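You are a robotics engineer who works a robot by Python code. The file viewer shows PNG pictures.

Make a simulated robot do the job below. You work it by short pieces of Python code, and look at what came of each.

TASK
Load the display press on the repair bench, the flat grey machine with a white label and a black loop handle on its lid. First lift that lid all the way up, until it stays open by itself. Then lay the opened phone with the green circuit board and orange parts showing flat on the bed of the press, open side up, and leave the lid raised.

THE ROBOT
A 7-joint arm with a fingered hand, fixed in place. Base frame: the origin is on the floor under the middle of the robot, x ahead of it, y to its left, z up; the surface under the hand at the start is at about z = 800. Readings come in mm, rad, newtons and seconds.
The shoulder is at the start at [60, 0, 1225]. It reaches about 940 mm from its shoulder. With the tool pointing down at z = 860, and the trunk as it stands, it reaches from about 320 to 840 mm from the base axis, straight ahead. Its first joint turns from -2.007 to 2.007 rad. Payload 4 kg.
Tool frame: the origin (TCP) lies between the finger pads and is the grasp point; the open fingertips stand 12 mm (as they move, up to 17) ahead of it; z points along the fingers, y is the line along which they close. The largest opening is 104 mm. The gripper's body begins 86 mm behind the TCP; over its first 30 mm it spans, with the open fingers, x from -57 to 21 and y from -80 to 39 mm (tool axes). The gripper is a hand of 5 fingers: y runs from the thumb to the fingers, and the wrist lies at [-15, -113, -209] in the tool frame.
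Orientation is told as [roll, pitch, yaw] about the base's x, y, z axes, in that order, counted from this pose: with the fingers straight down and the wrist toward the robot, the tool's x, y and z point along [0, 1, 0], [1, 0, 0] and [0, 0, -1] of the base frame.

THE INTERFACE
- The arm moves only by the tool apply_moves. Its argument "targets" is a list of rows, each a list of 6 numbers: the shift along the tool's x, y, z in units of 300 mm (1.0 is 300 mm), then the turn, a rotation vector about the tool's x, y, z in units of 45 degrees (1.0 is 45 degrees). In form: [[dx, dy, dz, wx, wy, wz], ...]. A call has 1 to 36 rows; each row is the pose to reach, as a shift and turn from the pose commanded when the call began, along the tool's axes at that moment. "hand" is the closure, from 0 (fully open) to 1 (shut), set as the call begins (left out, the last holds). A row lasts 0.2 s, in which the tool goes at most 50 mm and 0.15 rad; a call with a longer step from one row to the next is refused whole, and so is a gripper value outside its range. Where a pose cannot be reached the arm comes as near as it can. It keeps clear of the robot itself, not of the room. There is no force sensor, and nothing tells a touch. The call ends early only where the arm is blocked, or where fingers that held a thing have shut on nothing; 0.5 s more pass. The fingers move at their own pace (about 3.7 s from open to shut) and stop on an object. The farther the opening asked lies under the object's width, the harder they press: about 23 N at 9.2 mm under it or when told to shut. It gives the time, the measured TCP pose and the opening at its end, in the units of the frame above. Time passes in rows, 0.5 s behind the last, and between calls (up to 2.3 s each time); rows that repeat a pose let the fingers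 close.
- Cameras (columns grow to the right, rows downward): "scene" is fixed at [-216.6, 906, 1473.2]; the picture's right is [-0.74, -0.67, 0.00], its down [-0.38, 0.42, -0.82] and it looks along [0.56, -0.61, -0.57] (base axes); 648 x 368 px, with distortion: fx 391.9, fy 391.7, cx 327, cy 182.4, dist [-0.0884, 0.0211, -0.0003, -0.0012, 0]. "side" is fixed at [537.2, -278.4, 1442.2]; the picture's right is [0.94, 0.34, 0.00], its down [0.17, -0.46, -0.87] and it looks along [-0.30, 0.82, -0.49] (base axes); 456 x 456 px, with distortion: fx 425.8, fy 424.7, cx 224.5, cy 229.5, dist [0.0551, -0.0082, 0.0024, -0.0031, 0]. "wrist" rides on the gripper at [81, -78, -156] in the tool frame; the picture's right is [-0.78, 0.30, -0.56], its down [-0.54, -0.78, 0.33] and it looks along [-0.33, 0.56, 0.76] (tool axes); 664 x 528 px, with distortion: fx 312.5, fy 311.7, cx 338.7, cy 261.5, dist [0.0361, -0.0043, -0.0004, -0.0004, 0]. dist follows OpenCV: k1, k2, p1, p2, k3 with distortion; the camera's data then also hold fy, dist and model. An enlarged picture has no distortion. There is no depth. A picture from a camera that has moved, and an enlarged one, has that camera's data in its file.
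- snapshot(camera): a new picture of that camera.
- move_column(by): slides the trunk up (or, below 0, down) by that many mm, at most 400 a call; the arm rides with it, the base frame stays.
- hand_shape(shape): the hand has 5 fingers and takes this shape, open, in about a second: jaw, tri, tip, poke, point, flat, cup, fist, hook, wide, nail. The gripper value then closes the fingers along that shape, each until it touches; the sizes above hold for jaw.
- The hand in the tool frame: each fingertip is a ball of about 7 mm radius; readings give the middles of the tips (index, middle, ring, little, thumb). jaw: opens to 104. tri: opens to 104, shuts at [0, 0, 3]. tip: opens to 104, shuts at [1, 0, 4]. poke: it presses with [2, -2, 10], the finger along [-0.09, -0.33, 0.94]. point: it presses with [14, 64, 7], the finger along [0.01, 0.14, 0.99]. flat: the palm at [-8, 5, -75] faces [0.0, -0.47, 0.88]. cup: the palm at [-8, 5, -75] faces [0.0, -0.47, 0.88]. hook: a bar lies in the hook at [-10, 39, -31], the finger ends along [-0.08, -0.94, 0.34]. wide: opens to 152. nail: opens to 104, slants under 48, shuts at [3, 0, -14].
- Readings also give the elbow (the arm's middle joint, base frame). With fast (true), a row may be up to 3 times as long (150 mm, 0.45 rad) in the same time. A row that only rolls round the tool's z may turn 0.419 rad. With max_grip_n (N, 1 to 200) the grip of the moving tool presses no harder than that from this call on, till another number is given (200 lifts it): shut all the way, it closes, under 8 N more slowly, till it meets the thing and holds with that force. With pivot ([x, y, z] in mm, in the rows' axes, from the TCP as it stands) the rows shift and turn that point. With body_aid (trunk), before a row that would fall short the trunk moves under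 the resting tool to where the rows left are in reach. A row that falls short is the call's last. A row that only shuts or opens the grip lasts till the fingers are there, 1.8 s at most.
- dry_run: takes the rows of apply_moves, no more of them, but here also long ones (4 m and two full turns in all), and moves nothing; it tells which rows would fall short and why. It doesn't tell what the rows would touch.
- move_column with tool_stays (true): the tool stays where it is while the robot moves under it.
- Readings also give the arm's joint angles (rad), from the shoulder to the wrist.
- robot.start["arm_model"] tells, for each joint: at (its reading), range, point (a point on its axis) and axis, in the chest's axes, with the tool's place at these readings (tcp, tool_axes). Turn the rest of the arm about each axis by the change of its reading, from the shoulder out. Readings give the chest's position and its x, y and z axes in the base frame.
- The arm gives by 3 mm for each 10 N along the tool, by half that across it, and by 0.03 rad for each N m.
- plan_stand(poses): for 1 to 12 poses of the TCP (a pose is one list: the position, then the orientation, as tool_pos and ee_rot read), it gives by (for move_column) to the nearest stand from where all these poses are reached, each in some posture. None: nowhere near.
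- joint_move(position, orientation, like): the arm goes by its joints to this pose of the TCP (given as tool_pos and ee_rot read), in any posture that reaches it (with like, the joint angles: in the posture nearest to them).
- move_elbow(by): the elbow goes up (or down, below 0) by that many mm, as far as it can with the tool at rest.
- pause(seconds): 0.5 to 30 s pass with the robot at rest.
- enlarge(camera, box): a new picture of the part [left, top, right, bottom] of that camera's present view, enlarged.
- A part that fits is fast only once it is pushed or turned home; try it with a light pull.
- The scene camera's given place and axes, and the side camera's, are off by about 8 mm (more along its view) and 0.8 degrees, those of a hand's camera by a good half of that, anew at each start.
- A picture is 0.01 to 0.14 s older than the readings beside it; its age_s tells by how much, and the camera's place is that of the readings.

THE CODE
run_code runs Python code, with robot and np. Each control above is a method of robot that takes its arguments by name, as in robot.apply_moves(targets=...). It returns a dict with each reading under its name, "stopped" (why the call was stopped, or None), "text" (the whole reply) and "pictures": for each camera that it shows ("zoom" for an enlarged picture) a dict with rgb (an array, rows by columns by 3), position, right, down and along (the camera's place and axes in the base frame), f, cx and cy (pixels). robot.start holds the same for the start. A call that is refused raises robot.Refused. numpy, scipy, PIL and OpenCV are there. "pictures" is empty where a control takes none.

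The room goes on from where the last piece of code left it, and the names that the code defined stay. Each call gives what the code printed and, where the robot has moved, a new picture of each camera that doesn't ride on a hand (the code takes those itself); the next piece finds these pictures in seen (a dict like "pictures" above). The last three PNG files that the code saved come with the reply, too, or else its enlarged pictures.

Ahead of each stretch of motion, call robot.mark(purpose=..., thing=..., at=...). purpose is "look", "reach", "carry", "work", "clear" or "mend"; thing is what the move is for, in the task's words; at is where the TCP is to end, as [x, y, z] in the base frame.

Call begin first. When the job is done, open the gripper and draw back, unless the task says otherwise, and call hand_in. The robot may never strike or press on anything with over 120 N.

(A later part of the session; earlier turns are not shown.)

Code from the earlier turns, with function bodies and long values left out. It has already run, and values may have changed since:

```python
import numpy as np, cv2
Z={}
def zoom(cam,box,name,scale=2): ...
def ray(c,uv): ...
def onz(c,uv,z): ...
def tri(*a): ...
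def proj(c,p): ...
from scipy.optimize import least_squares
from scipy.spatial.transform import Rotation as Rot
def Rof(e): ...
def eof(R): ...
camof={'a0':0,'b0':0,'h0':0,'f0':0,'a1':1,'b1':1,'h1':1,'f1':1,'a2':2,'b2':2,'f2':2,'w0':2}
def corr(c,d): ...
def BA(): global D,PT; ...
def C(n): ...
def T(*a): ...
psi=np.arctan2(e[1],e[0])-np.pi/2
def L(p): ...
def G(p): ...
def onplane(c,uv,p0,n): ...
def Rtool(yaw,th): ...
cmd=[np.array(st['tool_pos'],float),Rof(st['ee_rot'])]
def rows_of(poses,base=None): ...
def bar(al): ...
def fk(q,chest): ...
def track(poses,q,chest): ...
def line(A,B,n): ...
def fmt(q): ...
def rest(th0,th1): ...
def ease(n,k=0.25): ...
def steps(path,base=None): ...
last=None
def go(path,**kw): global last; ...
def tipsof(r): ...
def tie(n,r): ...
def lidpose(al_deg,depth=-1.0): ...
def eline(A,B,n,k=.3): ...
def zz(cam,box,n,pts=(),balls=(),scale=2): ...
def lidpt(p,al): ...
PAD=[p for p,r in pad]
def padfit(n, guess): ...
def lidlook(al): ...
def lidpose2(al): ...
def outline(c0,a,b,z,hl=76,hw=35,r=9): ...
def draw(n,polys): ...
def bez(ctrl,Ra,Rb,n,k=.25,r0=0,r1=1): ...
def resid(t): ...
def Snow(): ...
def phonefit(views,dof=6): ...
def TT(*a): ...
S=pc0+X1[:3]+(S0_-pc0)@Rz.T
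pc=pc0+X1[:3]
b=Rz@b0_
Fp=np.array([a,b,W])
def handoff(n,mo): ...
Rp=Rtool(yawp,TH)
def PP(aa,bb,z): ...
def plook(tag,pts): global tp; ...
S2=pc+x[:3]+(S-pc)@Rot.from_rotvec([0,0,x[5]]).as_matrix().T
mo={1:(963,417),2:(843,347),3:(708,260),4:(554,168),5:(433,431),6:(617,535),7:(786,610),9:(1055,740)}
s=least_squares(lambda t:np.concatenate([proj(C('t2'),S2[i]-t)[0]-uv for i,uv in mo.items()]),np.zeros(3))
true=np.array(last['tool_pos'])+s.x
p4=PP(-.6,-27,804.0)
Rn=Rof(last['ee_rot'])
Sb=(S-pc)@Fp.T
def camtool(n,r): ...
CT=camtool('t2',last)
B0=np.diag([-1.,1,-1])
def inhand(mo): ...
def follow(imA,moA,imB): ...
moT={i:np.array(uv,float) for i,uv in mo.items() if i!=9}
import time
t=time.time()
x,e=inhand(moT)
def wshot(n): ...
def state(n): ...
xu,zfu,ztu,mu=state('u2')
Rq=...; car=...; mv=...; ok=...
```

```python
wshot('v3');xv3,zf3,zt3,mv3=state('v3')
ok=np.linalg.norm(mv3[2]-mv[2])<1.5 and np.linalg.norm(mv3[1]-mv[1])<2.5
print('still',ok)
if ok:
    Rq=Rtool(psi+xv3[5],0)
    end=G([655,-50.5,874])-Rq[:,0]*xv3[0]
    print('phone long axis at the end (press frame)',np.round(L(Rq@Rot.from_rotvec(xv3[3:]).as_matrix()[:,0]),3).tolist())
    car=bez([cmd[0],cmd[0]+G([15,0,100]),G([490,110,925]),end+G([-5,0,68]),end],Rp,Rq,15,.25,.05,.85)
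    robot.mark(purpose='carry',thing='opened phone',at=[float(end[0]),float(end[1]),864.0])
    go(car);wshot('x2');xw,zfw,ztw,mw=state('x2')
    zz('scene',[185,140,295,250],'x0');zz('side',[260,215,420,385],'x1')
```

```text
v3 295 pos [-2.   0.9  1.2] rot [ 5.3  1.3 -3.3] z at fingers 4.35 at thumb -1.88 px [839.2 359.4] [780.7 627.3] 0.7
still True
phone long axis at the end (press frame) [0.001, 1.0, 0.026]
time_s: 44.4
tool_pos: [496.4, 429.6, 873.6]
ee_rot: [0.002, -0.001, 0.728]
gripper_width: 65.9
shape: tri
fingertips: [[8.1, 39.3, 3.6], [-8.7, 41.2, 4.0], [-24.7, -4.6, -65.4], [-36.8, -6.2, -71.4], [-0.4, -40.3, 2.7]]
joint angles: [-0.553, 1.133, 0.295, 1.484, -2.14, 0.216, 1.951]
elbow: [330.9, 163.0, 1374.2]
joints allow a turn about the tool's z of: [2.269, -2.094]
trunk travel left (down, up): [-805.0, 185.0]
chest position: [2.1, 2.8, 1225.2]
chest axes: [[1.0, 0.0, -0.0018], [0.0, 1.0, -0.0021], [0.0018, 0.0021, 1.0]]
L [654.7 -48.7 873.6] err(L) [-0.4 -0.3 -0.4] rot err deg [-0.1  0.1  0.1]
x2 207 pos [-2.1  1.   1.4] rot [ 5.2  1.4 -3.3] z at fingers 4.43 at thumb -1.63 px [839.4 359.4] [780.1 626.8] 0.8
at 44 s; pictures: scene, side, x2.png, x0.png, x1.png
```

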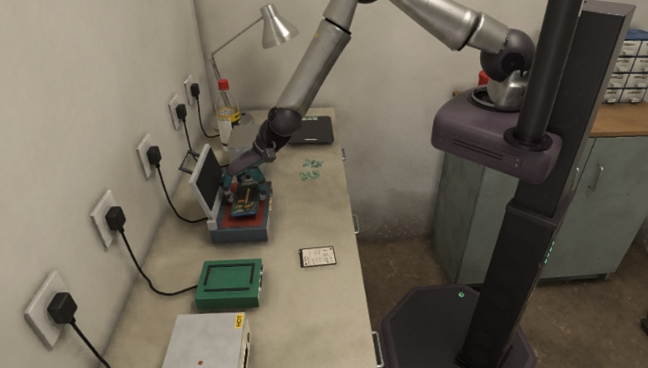

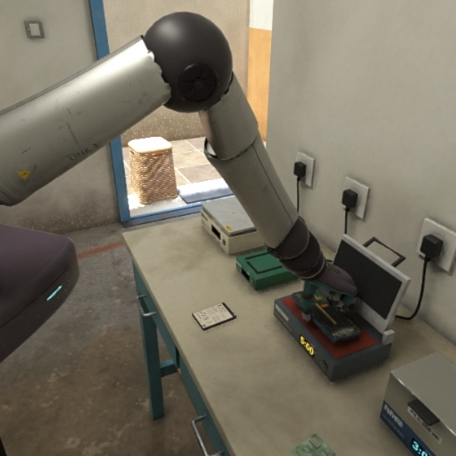

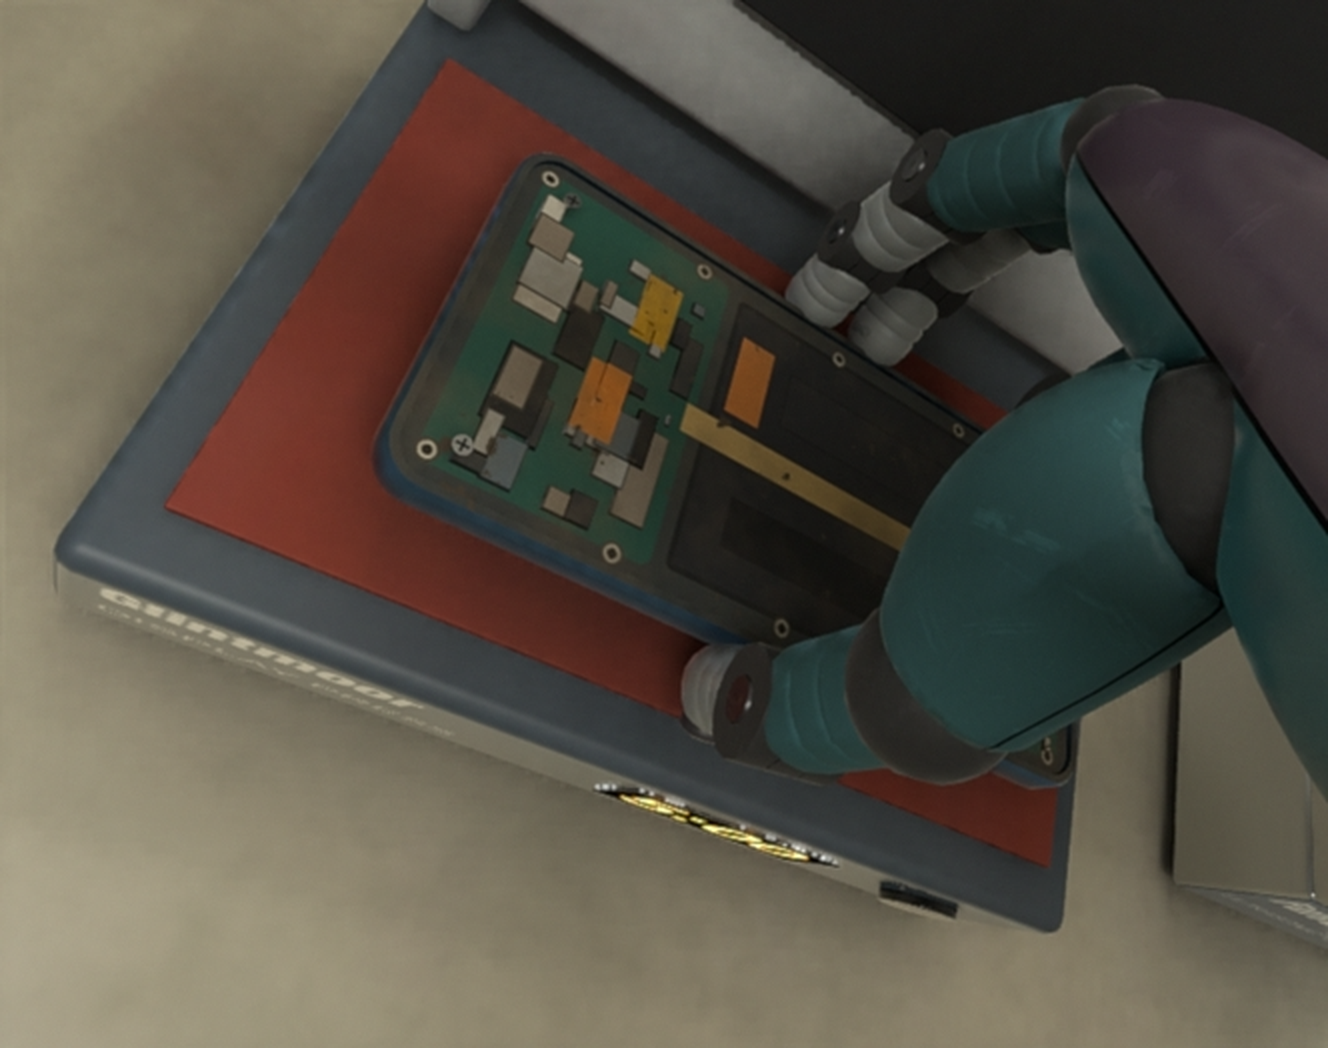

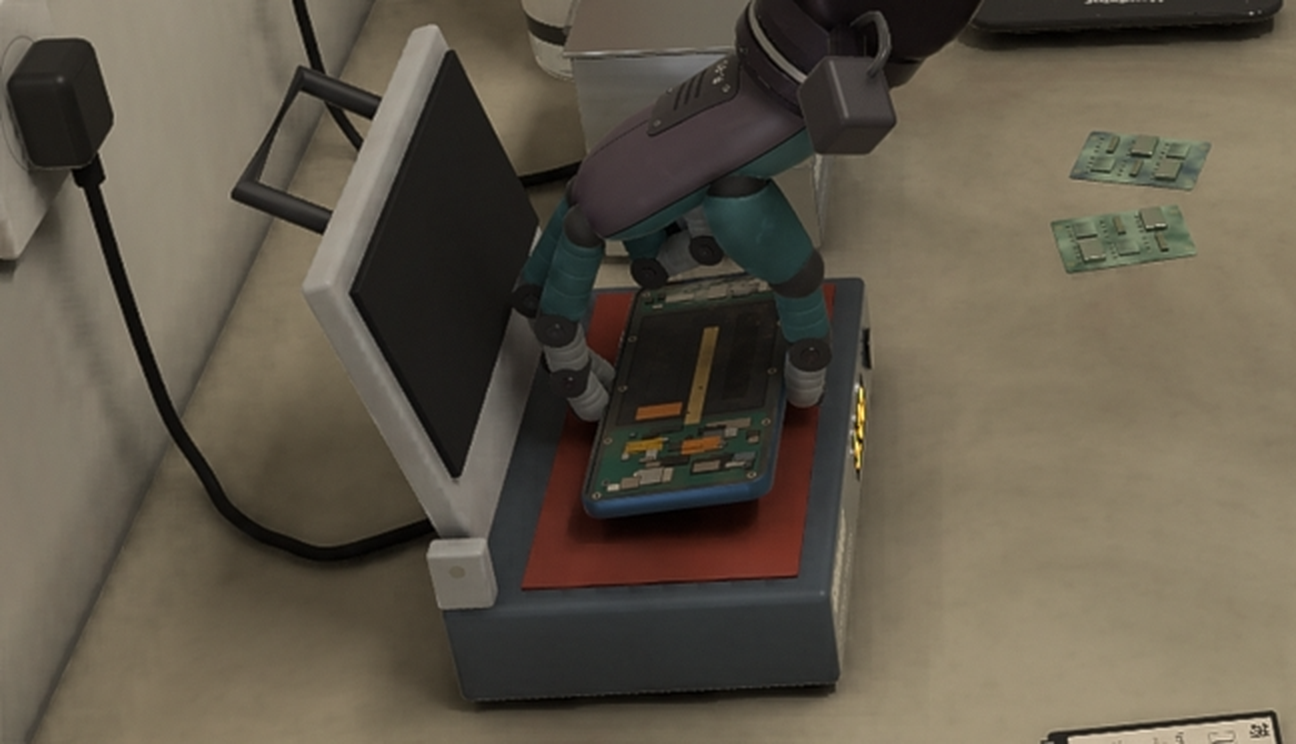

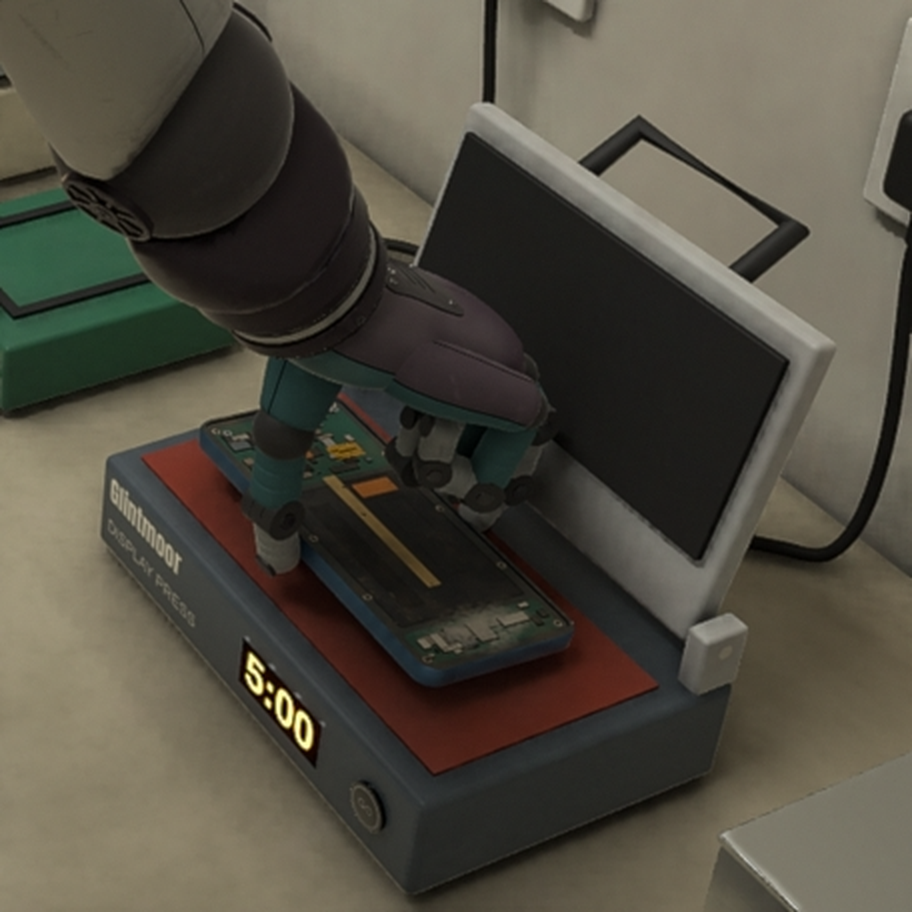

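```python
s=least_squares(lambda t:np.concatenate([proj(C('x2'),PT[k]-t)[0]-uv for k,uv in {'mat_fl':(166,505),'mat_bl':(447,59),'mat_fr':(1048,865)}.items()]),np.zeros(3))
true=np.array(last['tool_pos'])+s.x;off=true-cmd[0];print('true',L(true),L(off),np.abs(s.fun).max())
assert np.linalg.norm(off)<4
Rs_=Rtool(psi+xw[5],np.radians(1.2))
setp=G([657,-48.5,862.6])-off
robot.mark(purpose='carry',thing='opened phone',at=[float(x) for x in setp])
go(eline(cmd,(setp,Rs_),4,.35))
if not last['stopped']:
    robot.mark(purpose='clear',thing='opened phone',at=[float(x) for x in setp])
    go([(setp,Rs_)],hand=0.24)
wshot('y2');xy,_,_,_=state('y2')
zz('scene',[185,140,295,250],'y0');zz('side',[260,215,420,385],'y1')
```

```text
true [656.1 -48.1 874.9] [1.  0.4 0.9] 1.3940906198371295
time_s: 45.5
tool_pos: [498.7, 428.8, 863.3]
ee_rot: [-0.001, -0.016, 0.729]
gripper_width: 65.9
shape: tri
fingertips: [[8.1, 39.3, 3.6], [-8.7, 41.2, 4.0], [-24.7, -4.6, -65.4], [-36.8, -6.2, -71.4], [-0.4, -40.3, 2.7]]
joint angles: [-0.504, 1.175, 0.361, 1.48, -2.232, 0.271, 1.981]
elbow: [341.9, 154.5, 1359.2]
joints allow a turn about the tool's z of: [2.269, -2.094]
trunk travel left (down, up): [-805.0, 185.0]
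chest position: [1.8, 2.6, 1225.3]
chest axes: [[1.0, 0.0, -0.0016], [0.0, 1.0, -0.0019], [0.0016, 0.0019, 1.0]]
L [655.7 -50.9 863.3] err(L) [-0.3 -2.   1.6] rot err deg [ 0.3 -0.1  0.1]
time_s: 47.0
tool_pos: [498.7, 429.1, 863.3]
ee_rot: [0.001, -0.02, 0.729]
gripper_width: 80.9
shape: tri
fingertips: [[9.2, 47.3, 4.0], [-8.9, 48.4, 4.1], [-24.3, -7.0, -57.2], [-36.0, -8.7, -61.9], [0.9, -48.5, 3.3]]
joint angles: [-0.501, 1.176, 0.367, 1.48, -2.238, 0.274, 1.983]
elbow: [344.1, 154.3, 1359.5]
joints allow a turn about the tool's z of: [2.269, -2.094]
trunk travel left (down, up): [-805.0, 185.0]
chest position: [1.2, 1.5, 1224.1]
chest axes: [[1.0, 0.0, -0.0014], [0.0, 1.0, -0.0017], [0.0014, 0.0017, 1.0]]
L [655.9 -50.7 863.3] err(L) [-0.1 -1.8  1.6] rot err deg [0.1 0.1 0.1]
y2 192 pos [-1.7 -0.5  4.1] rot [ 0.5 -0.3 -2.5] z at fingers 4.44 at thumb 3.79 px [836.4 364.8] [757.7 637.3] 1.2
at 47 s; pictures: scene, side, y2.png, y0.png, y1.png
```

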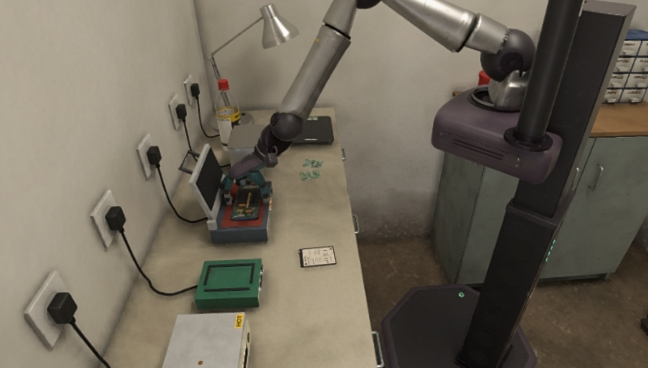

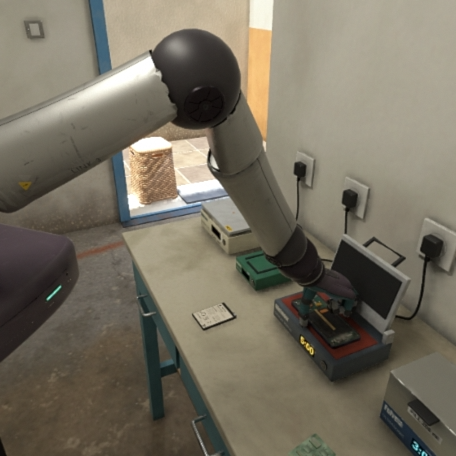

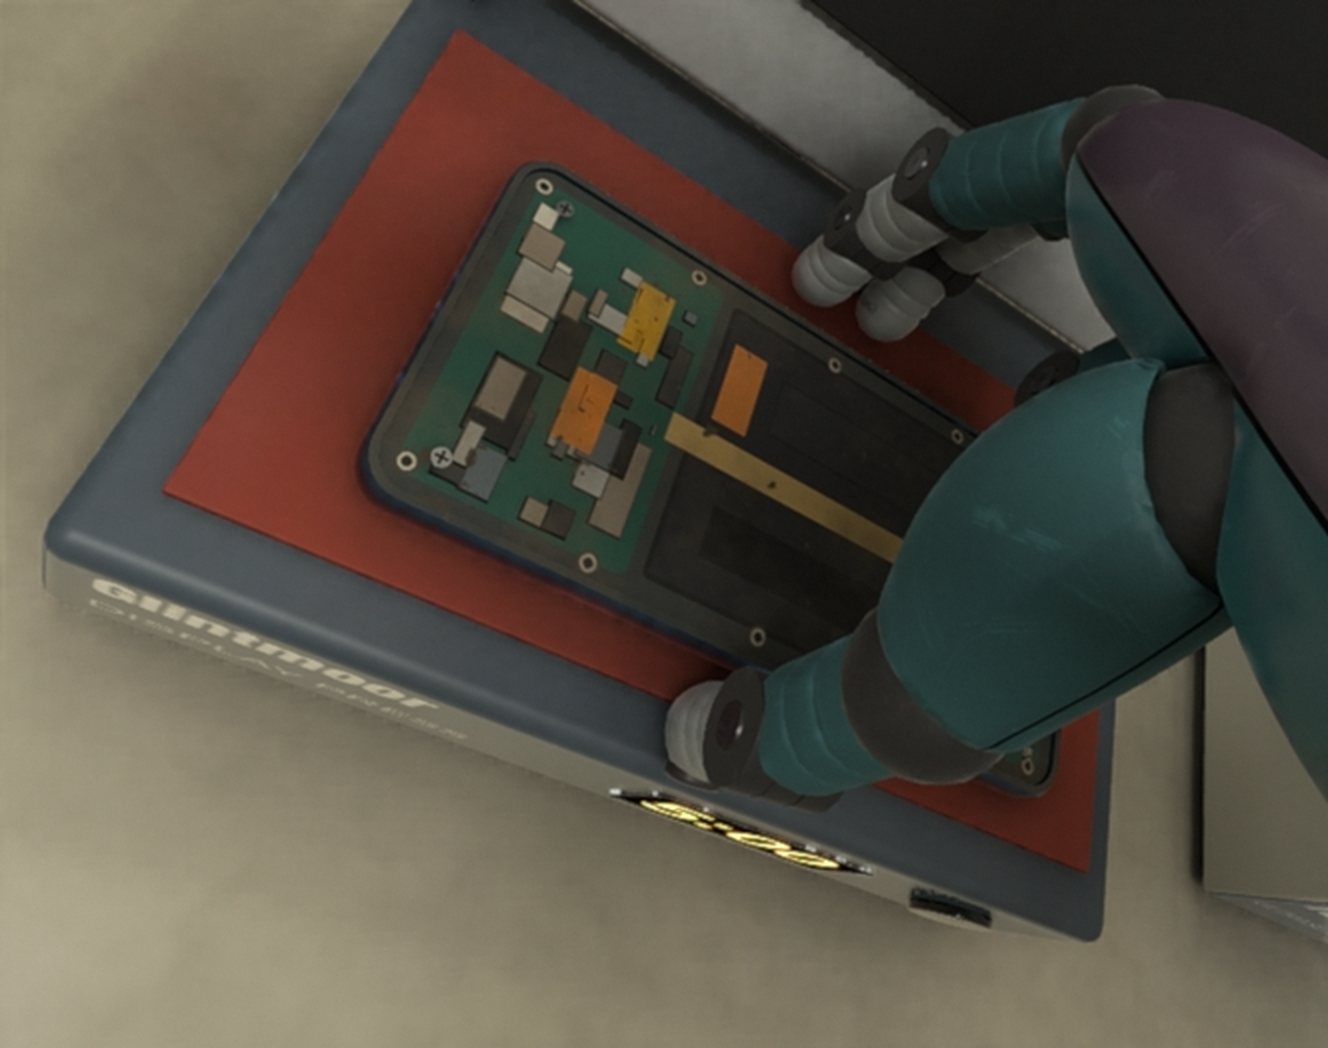

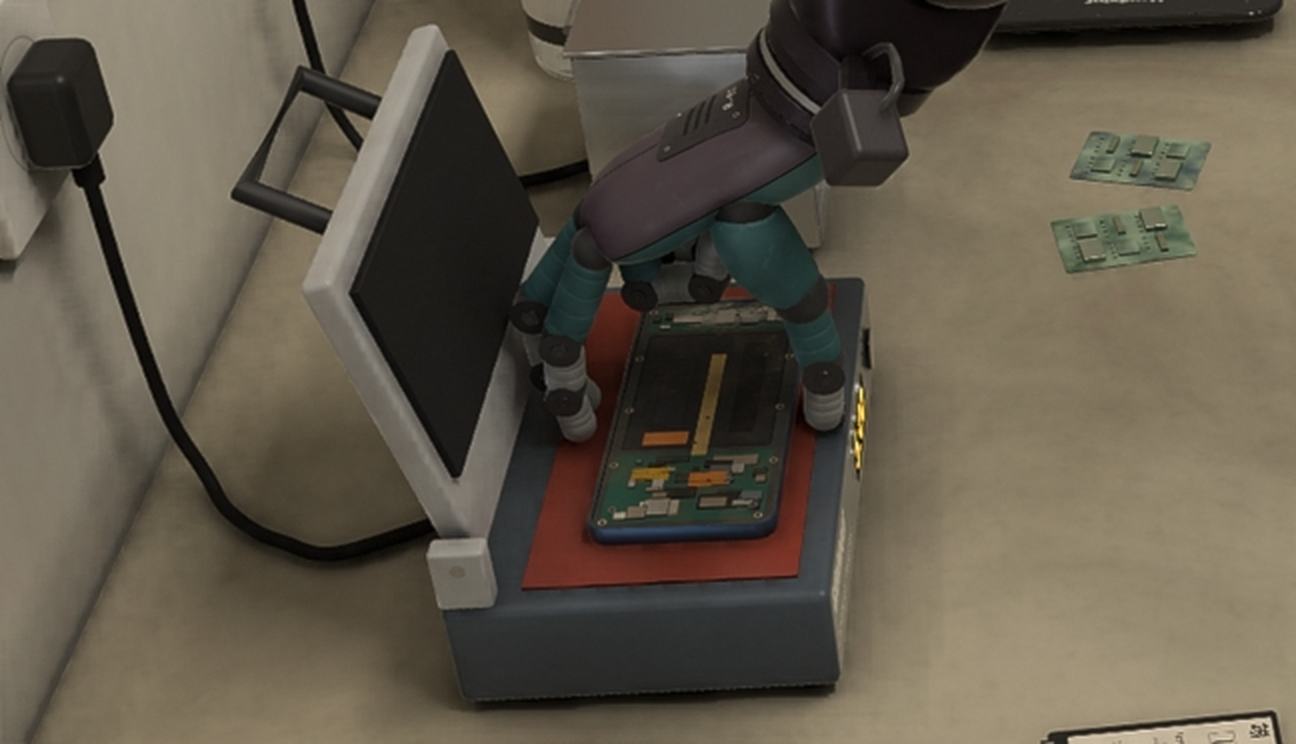

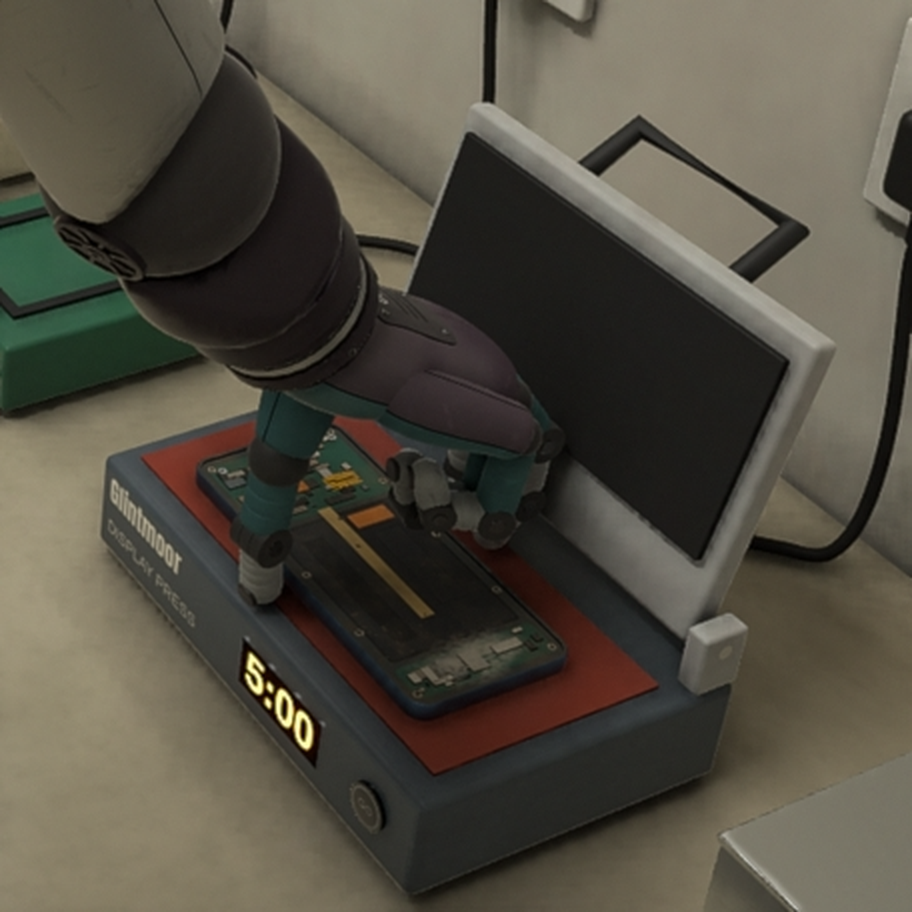

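```python
out=bez([cmd[0],cmd[0]+[0,0,75],cmd[0]+G([-30,5,125]),G([545,-20,1030])],cmd[1],cmd[1],9,.2)
d=robot.dry_run(targets=rows_of(out))['text'];print(d,[L(p).round().tolist() for p,R in out])
if d.startswith('every'):
    robot.mark(purpose='clear',thing='opened phone',at=[float(x) for x in out[-1][0]])
    go(out,hand=0.0)
zz('scene',[165,130,285,250],'g0');print('lid',padfit('g0',104))
zz('side',[260,215,420,385],'z1')
zz('wrist',[60,200,420,520],'z2')
```

```text
every row is in reach
fingertips at the last pose, as now bent (base frame): [[428.0, 409.0, 1027.0], [441.0, 397.0, 1027.0], [410.0, 347.0, 1087.0], [415.0, 337.0, 1092.0], [363.0, 339.0, 1026.0]] [[656.0, -49.0, 874.0], [653.0, -48.0, 900.0], [646.0, -47.0, 927.0], [634.0, -44.0, 952.0], [618.0, -40.0, 975.0], [599.0, -35.0, 994.0], [577.0, -29.0, 1011.0], [555.0, -23.0, 1024.0], [545.0, -20.0, 1030.0]]
time_s: 49.3
tool_pos: [398.0, 371.2, 1028.7]
ee_rot: [0.003, -0.021, 0.731]
gripper_width: 97.6
shape: tri
fingertips: [[9.7, 58.0, 3.1], [-9.3, 59.2, 3.7], [-25.0, -6.9, -55.8], [-36.0, -7.9, -61.7], [0.5, -59.6, 1.2]]
joint angles: [-0.616, 0.56, 0.246, 1.984, -1.948, 0.171, 1.948]
elbow: [211.4, 107.4, 1523.9]
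joints allow a turn about the tool's z of: [3.316, -5.934]
trunk travel left (down, up): [-805.0, 185.0]
chest position: [0.7, 1.4, 1224.1]
chest axes: [[1.0, 0.0, -0.001], [0.0, 1.0, -0.0016], [0.001, 0.0016, 1.0]]
L [ 543.9  -20.2 1028.7] err(L) [-1.1 -0.2 -1.3] rot err deg [-0.   0.2 -0.1]
lid (np.float64(55.79300396544685), np.float64(104.39999999999912))
at 51 s; pictures: scene, side, g0.png, z1.png, z2.png
```

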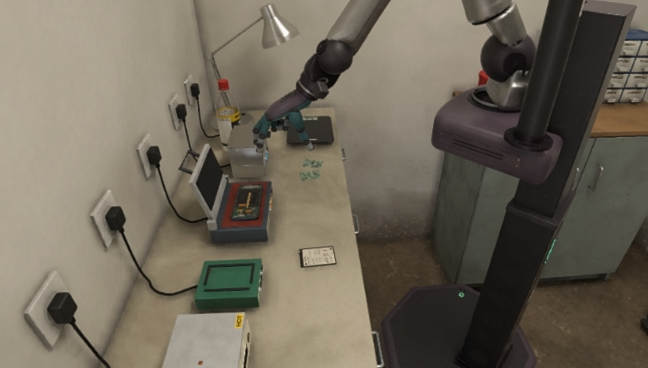

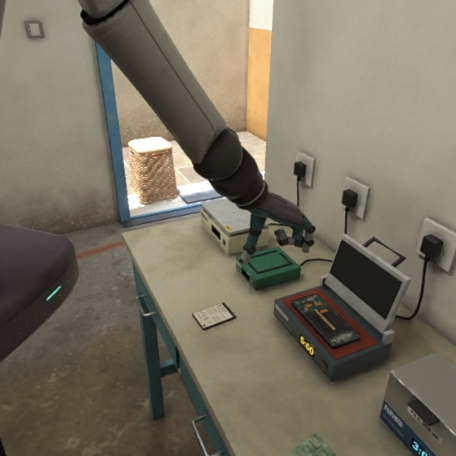

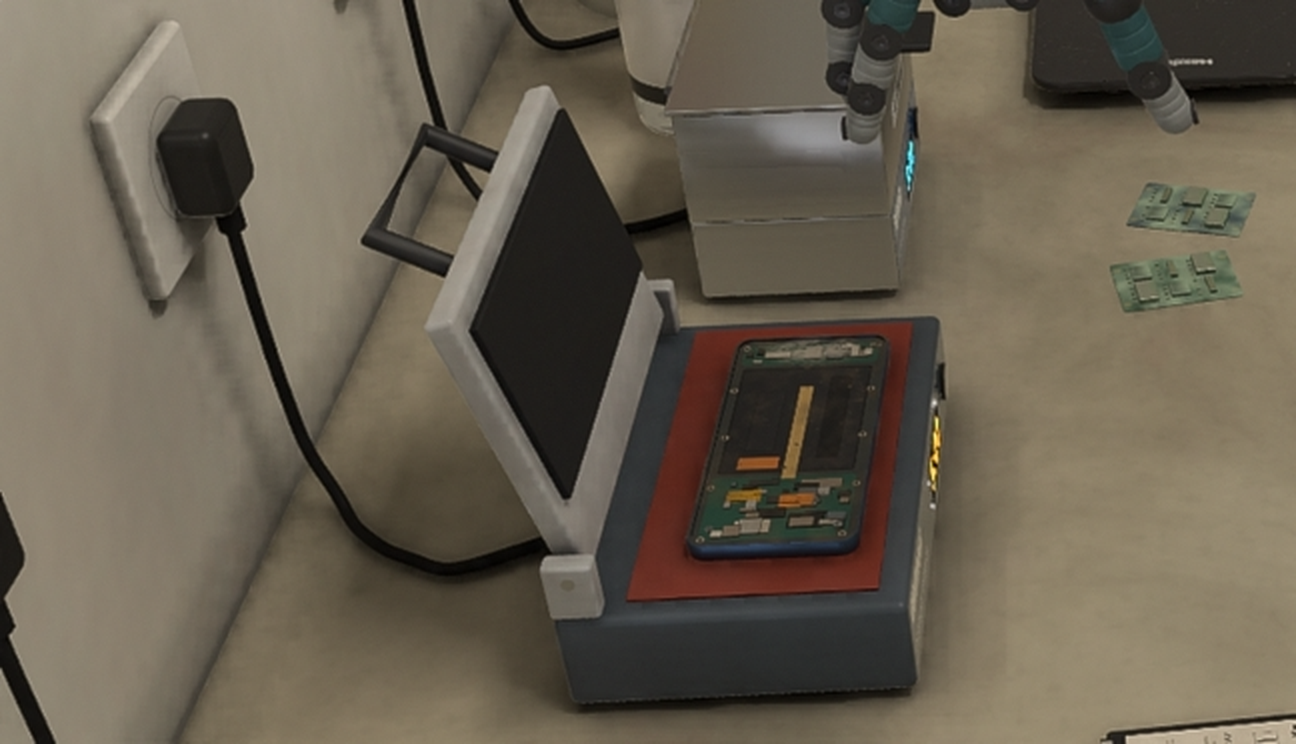

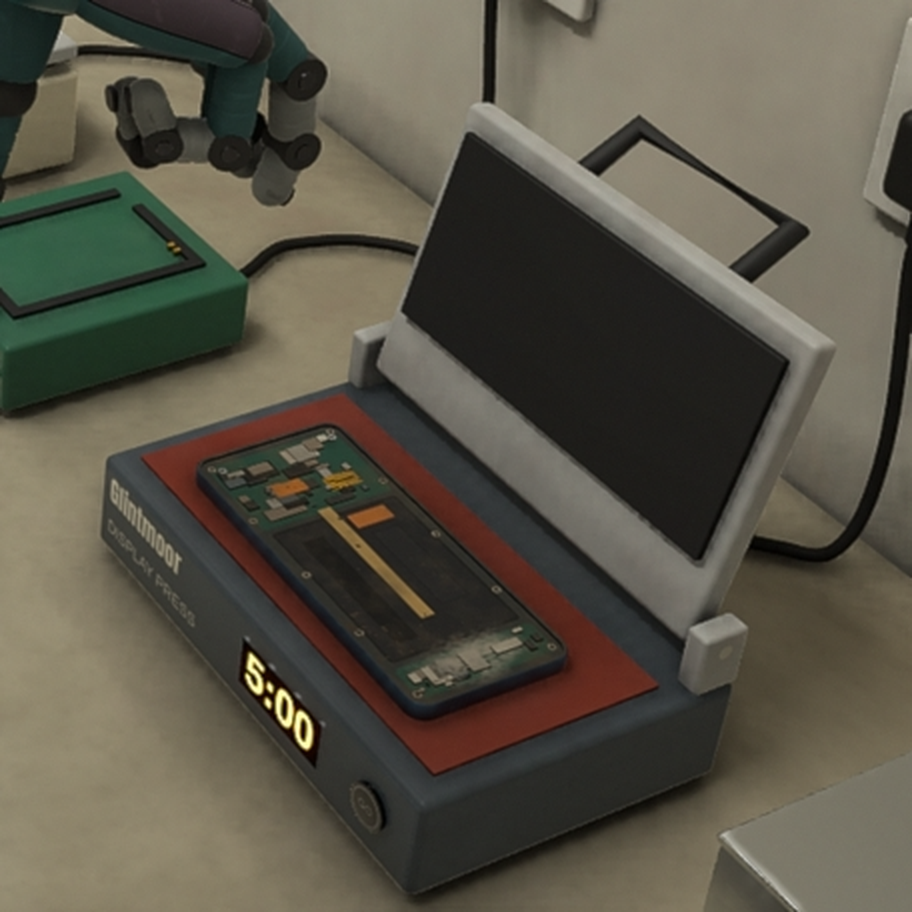

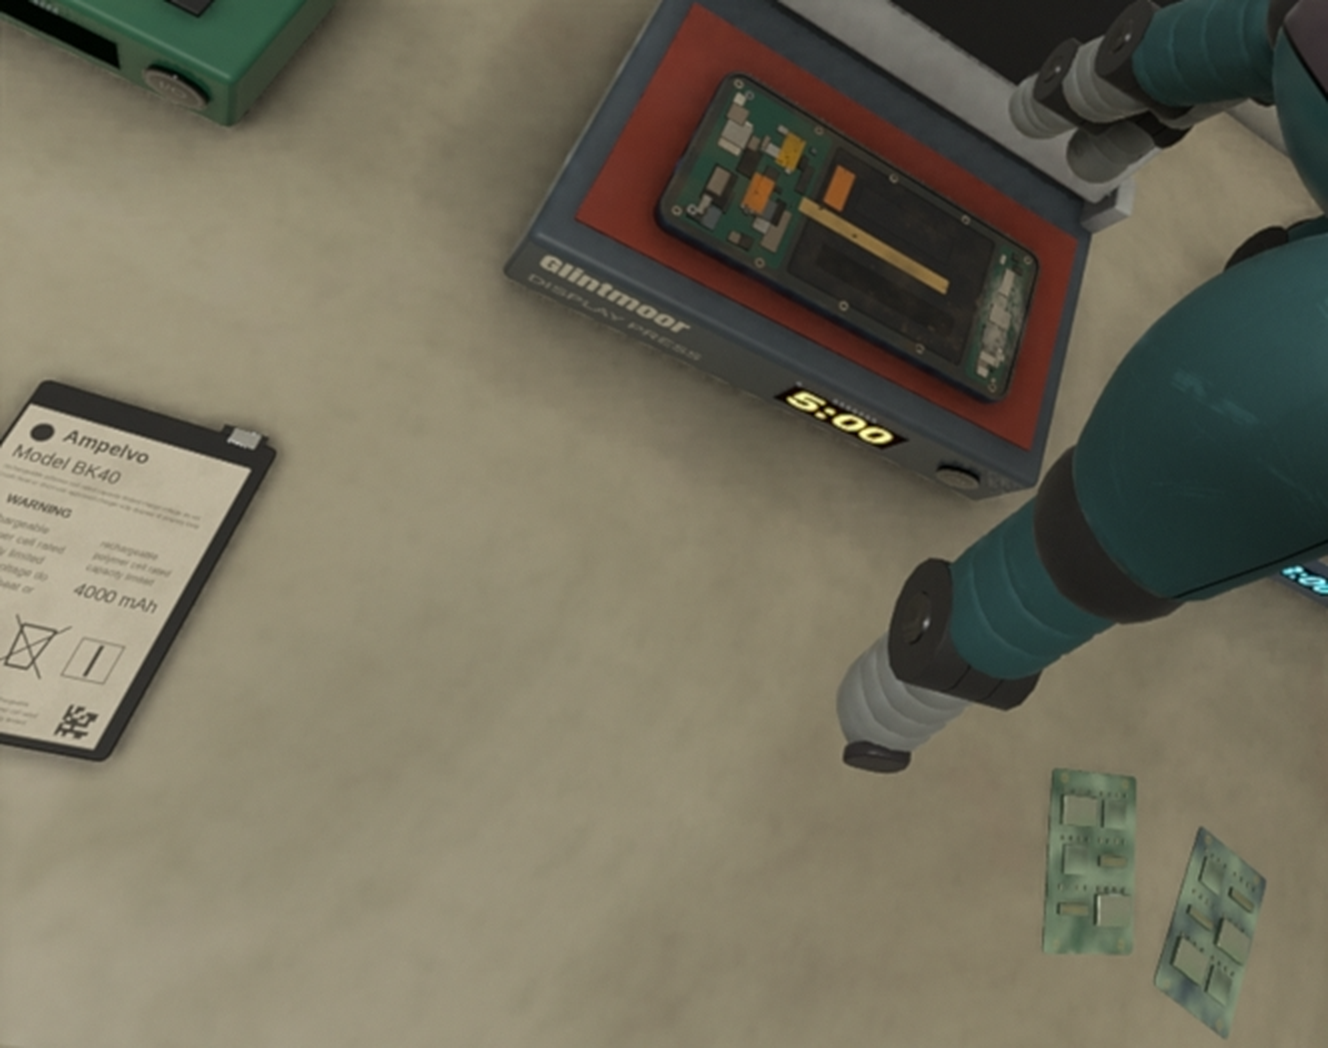

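Request:
hand_in()

```text
Handed in.
```

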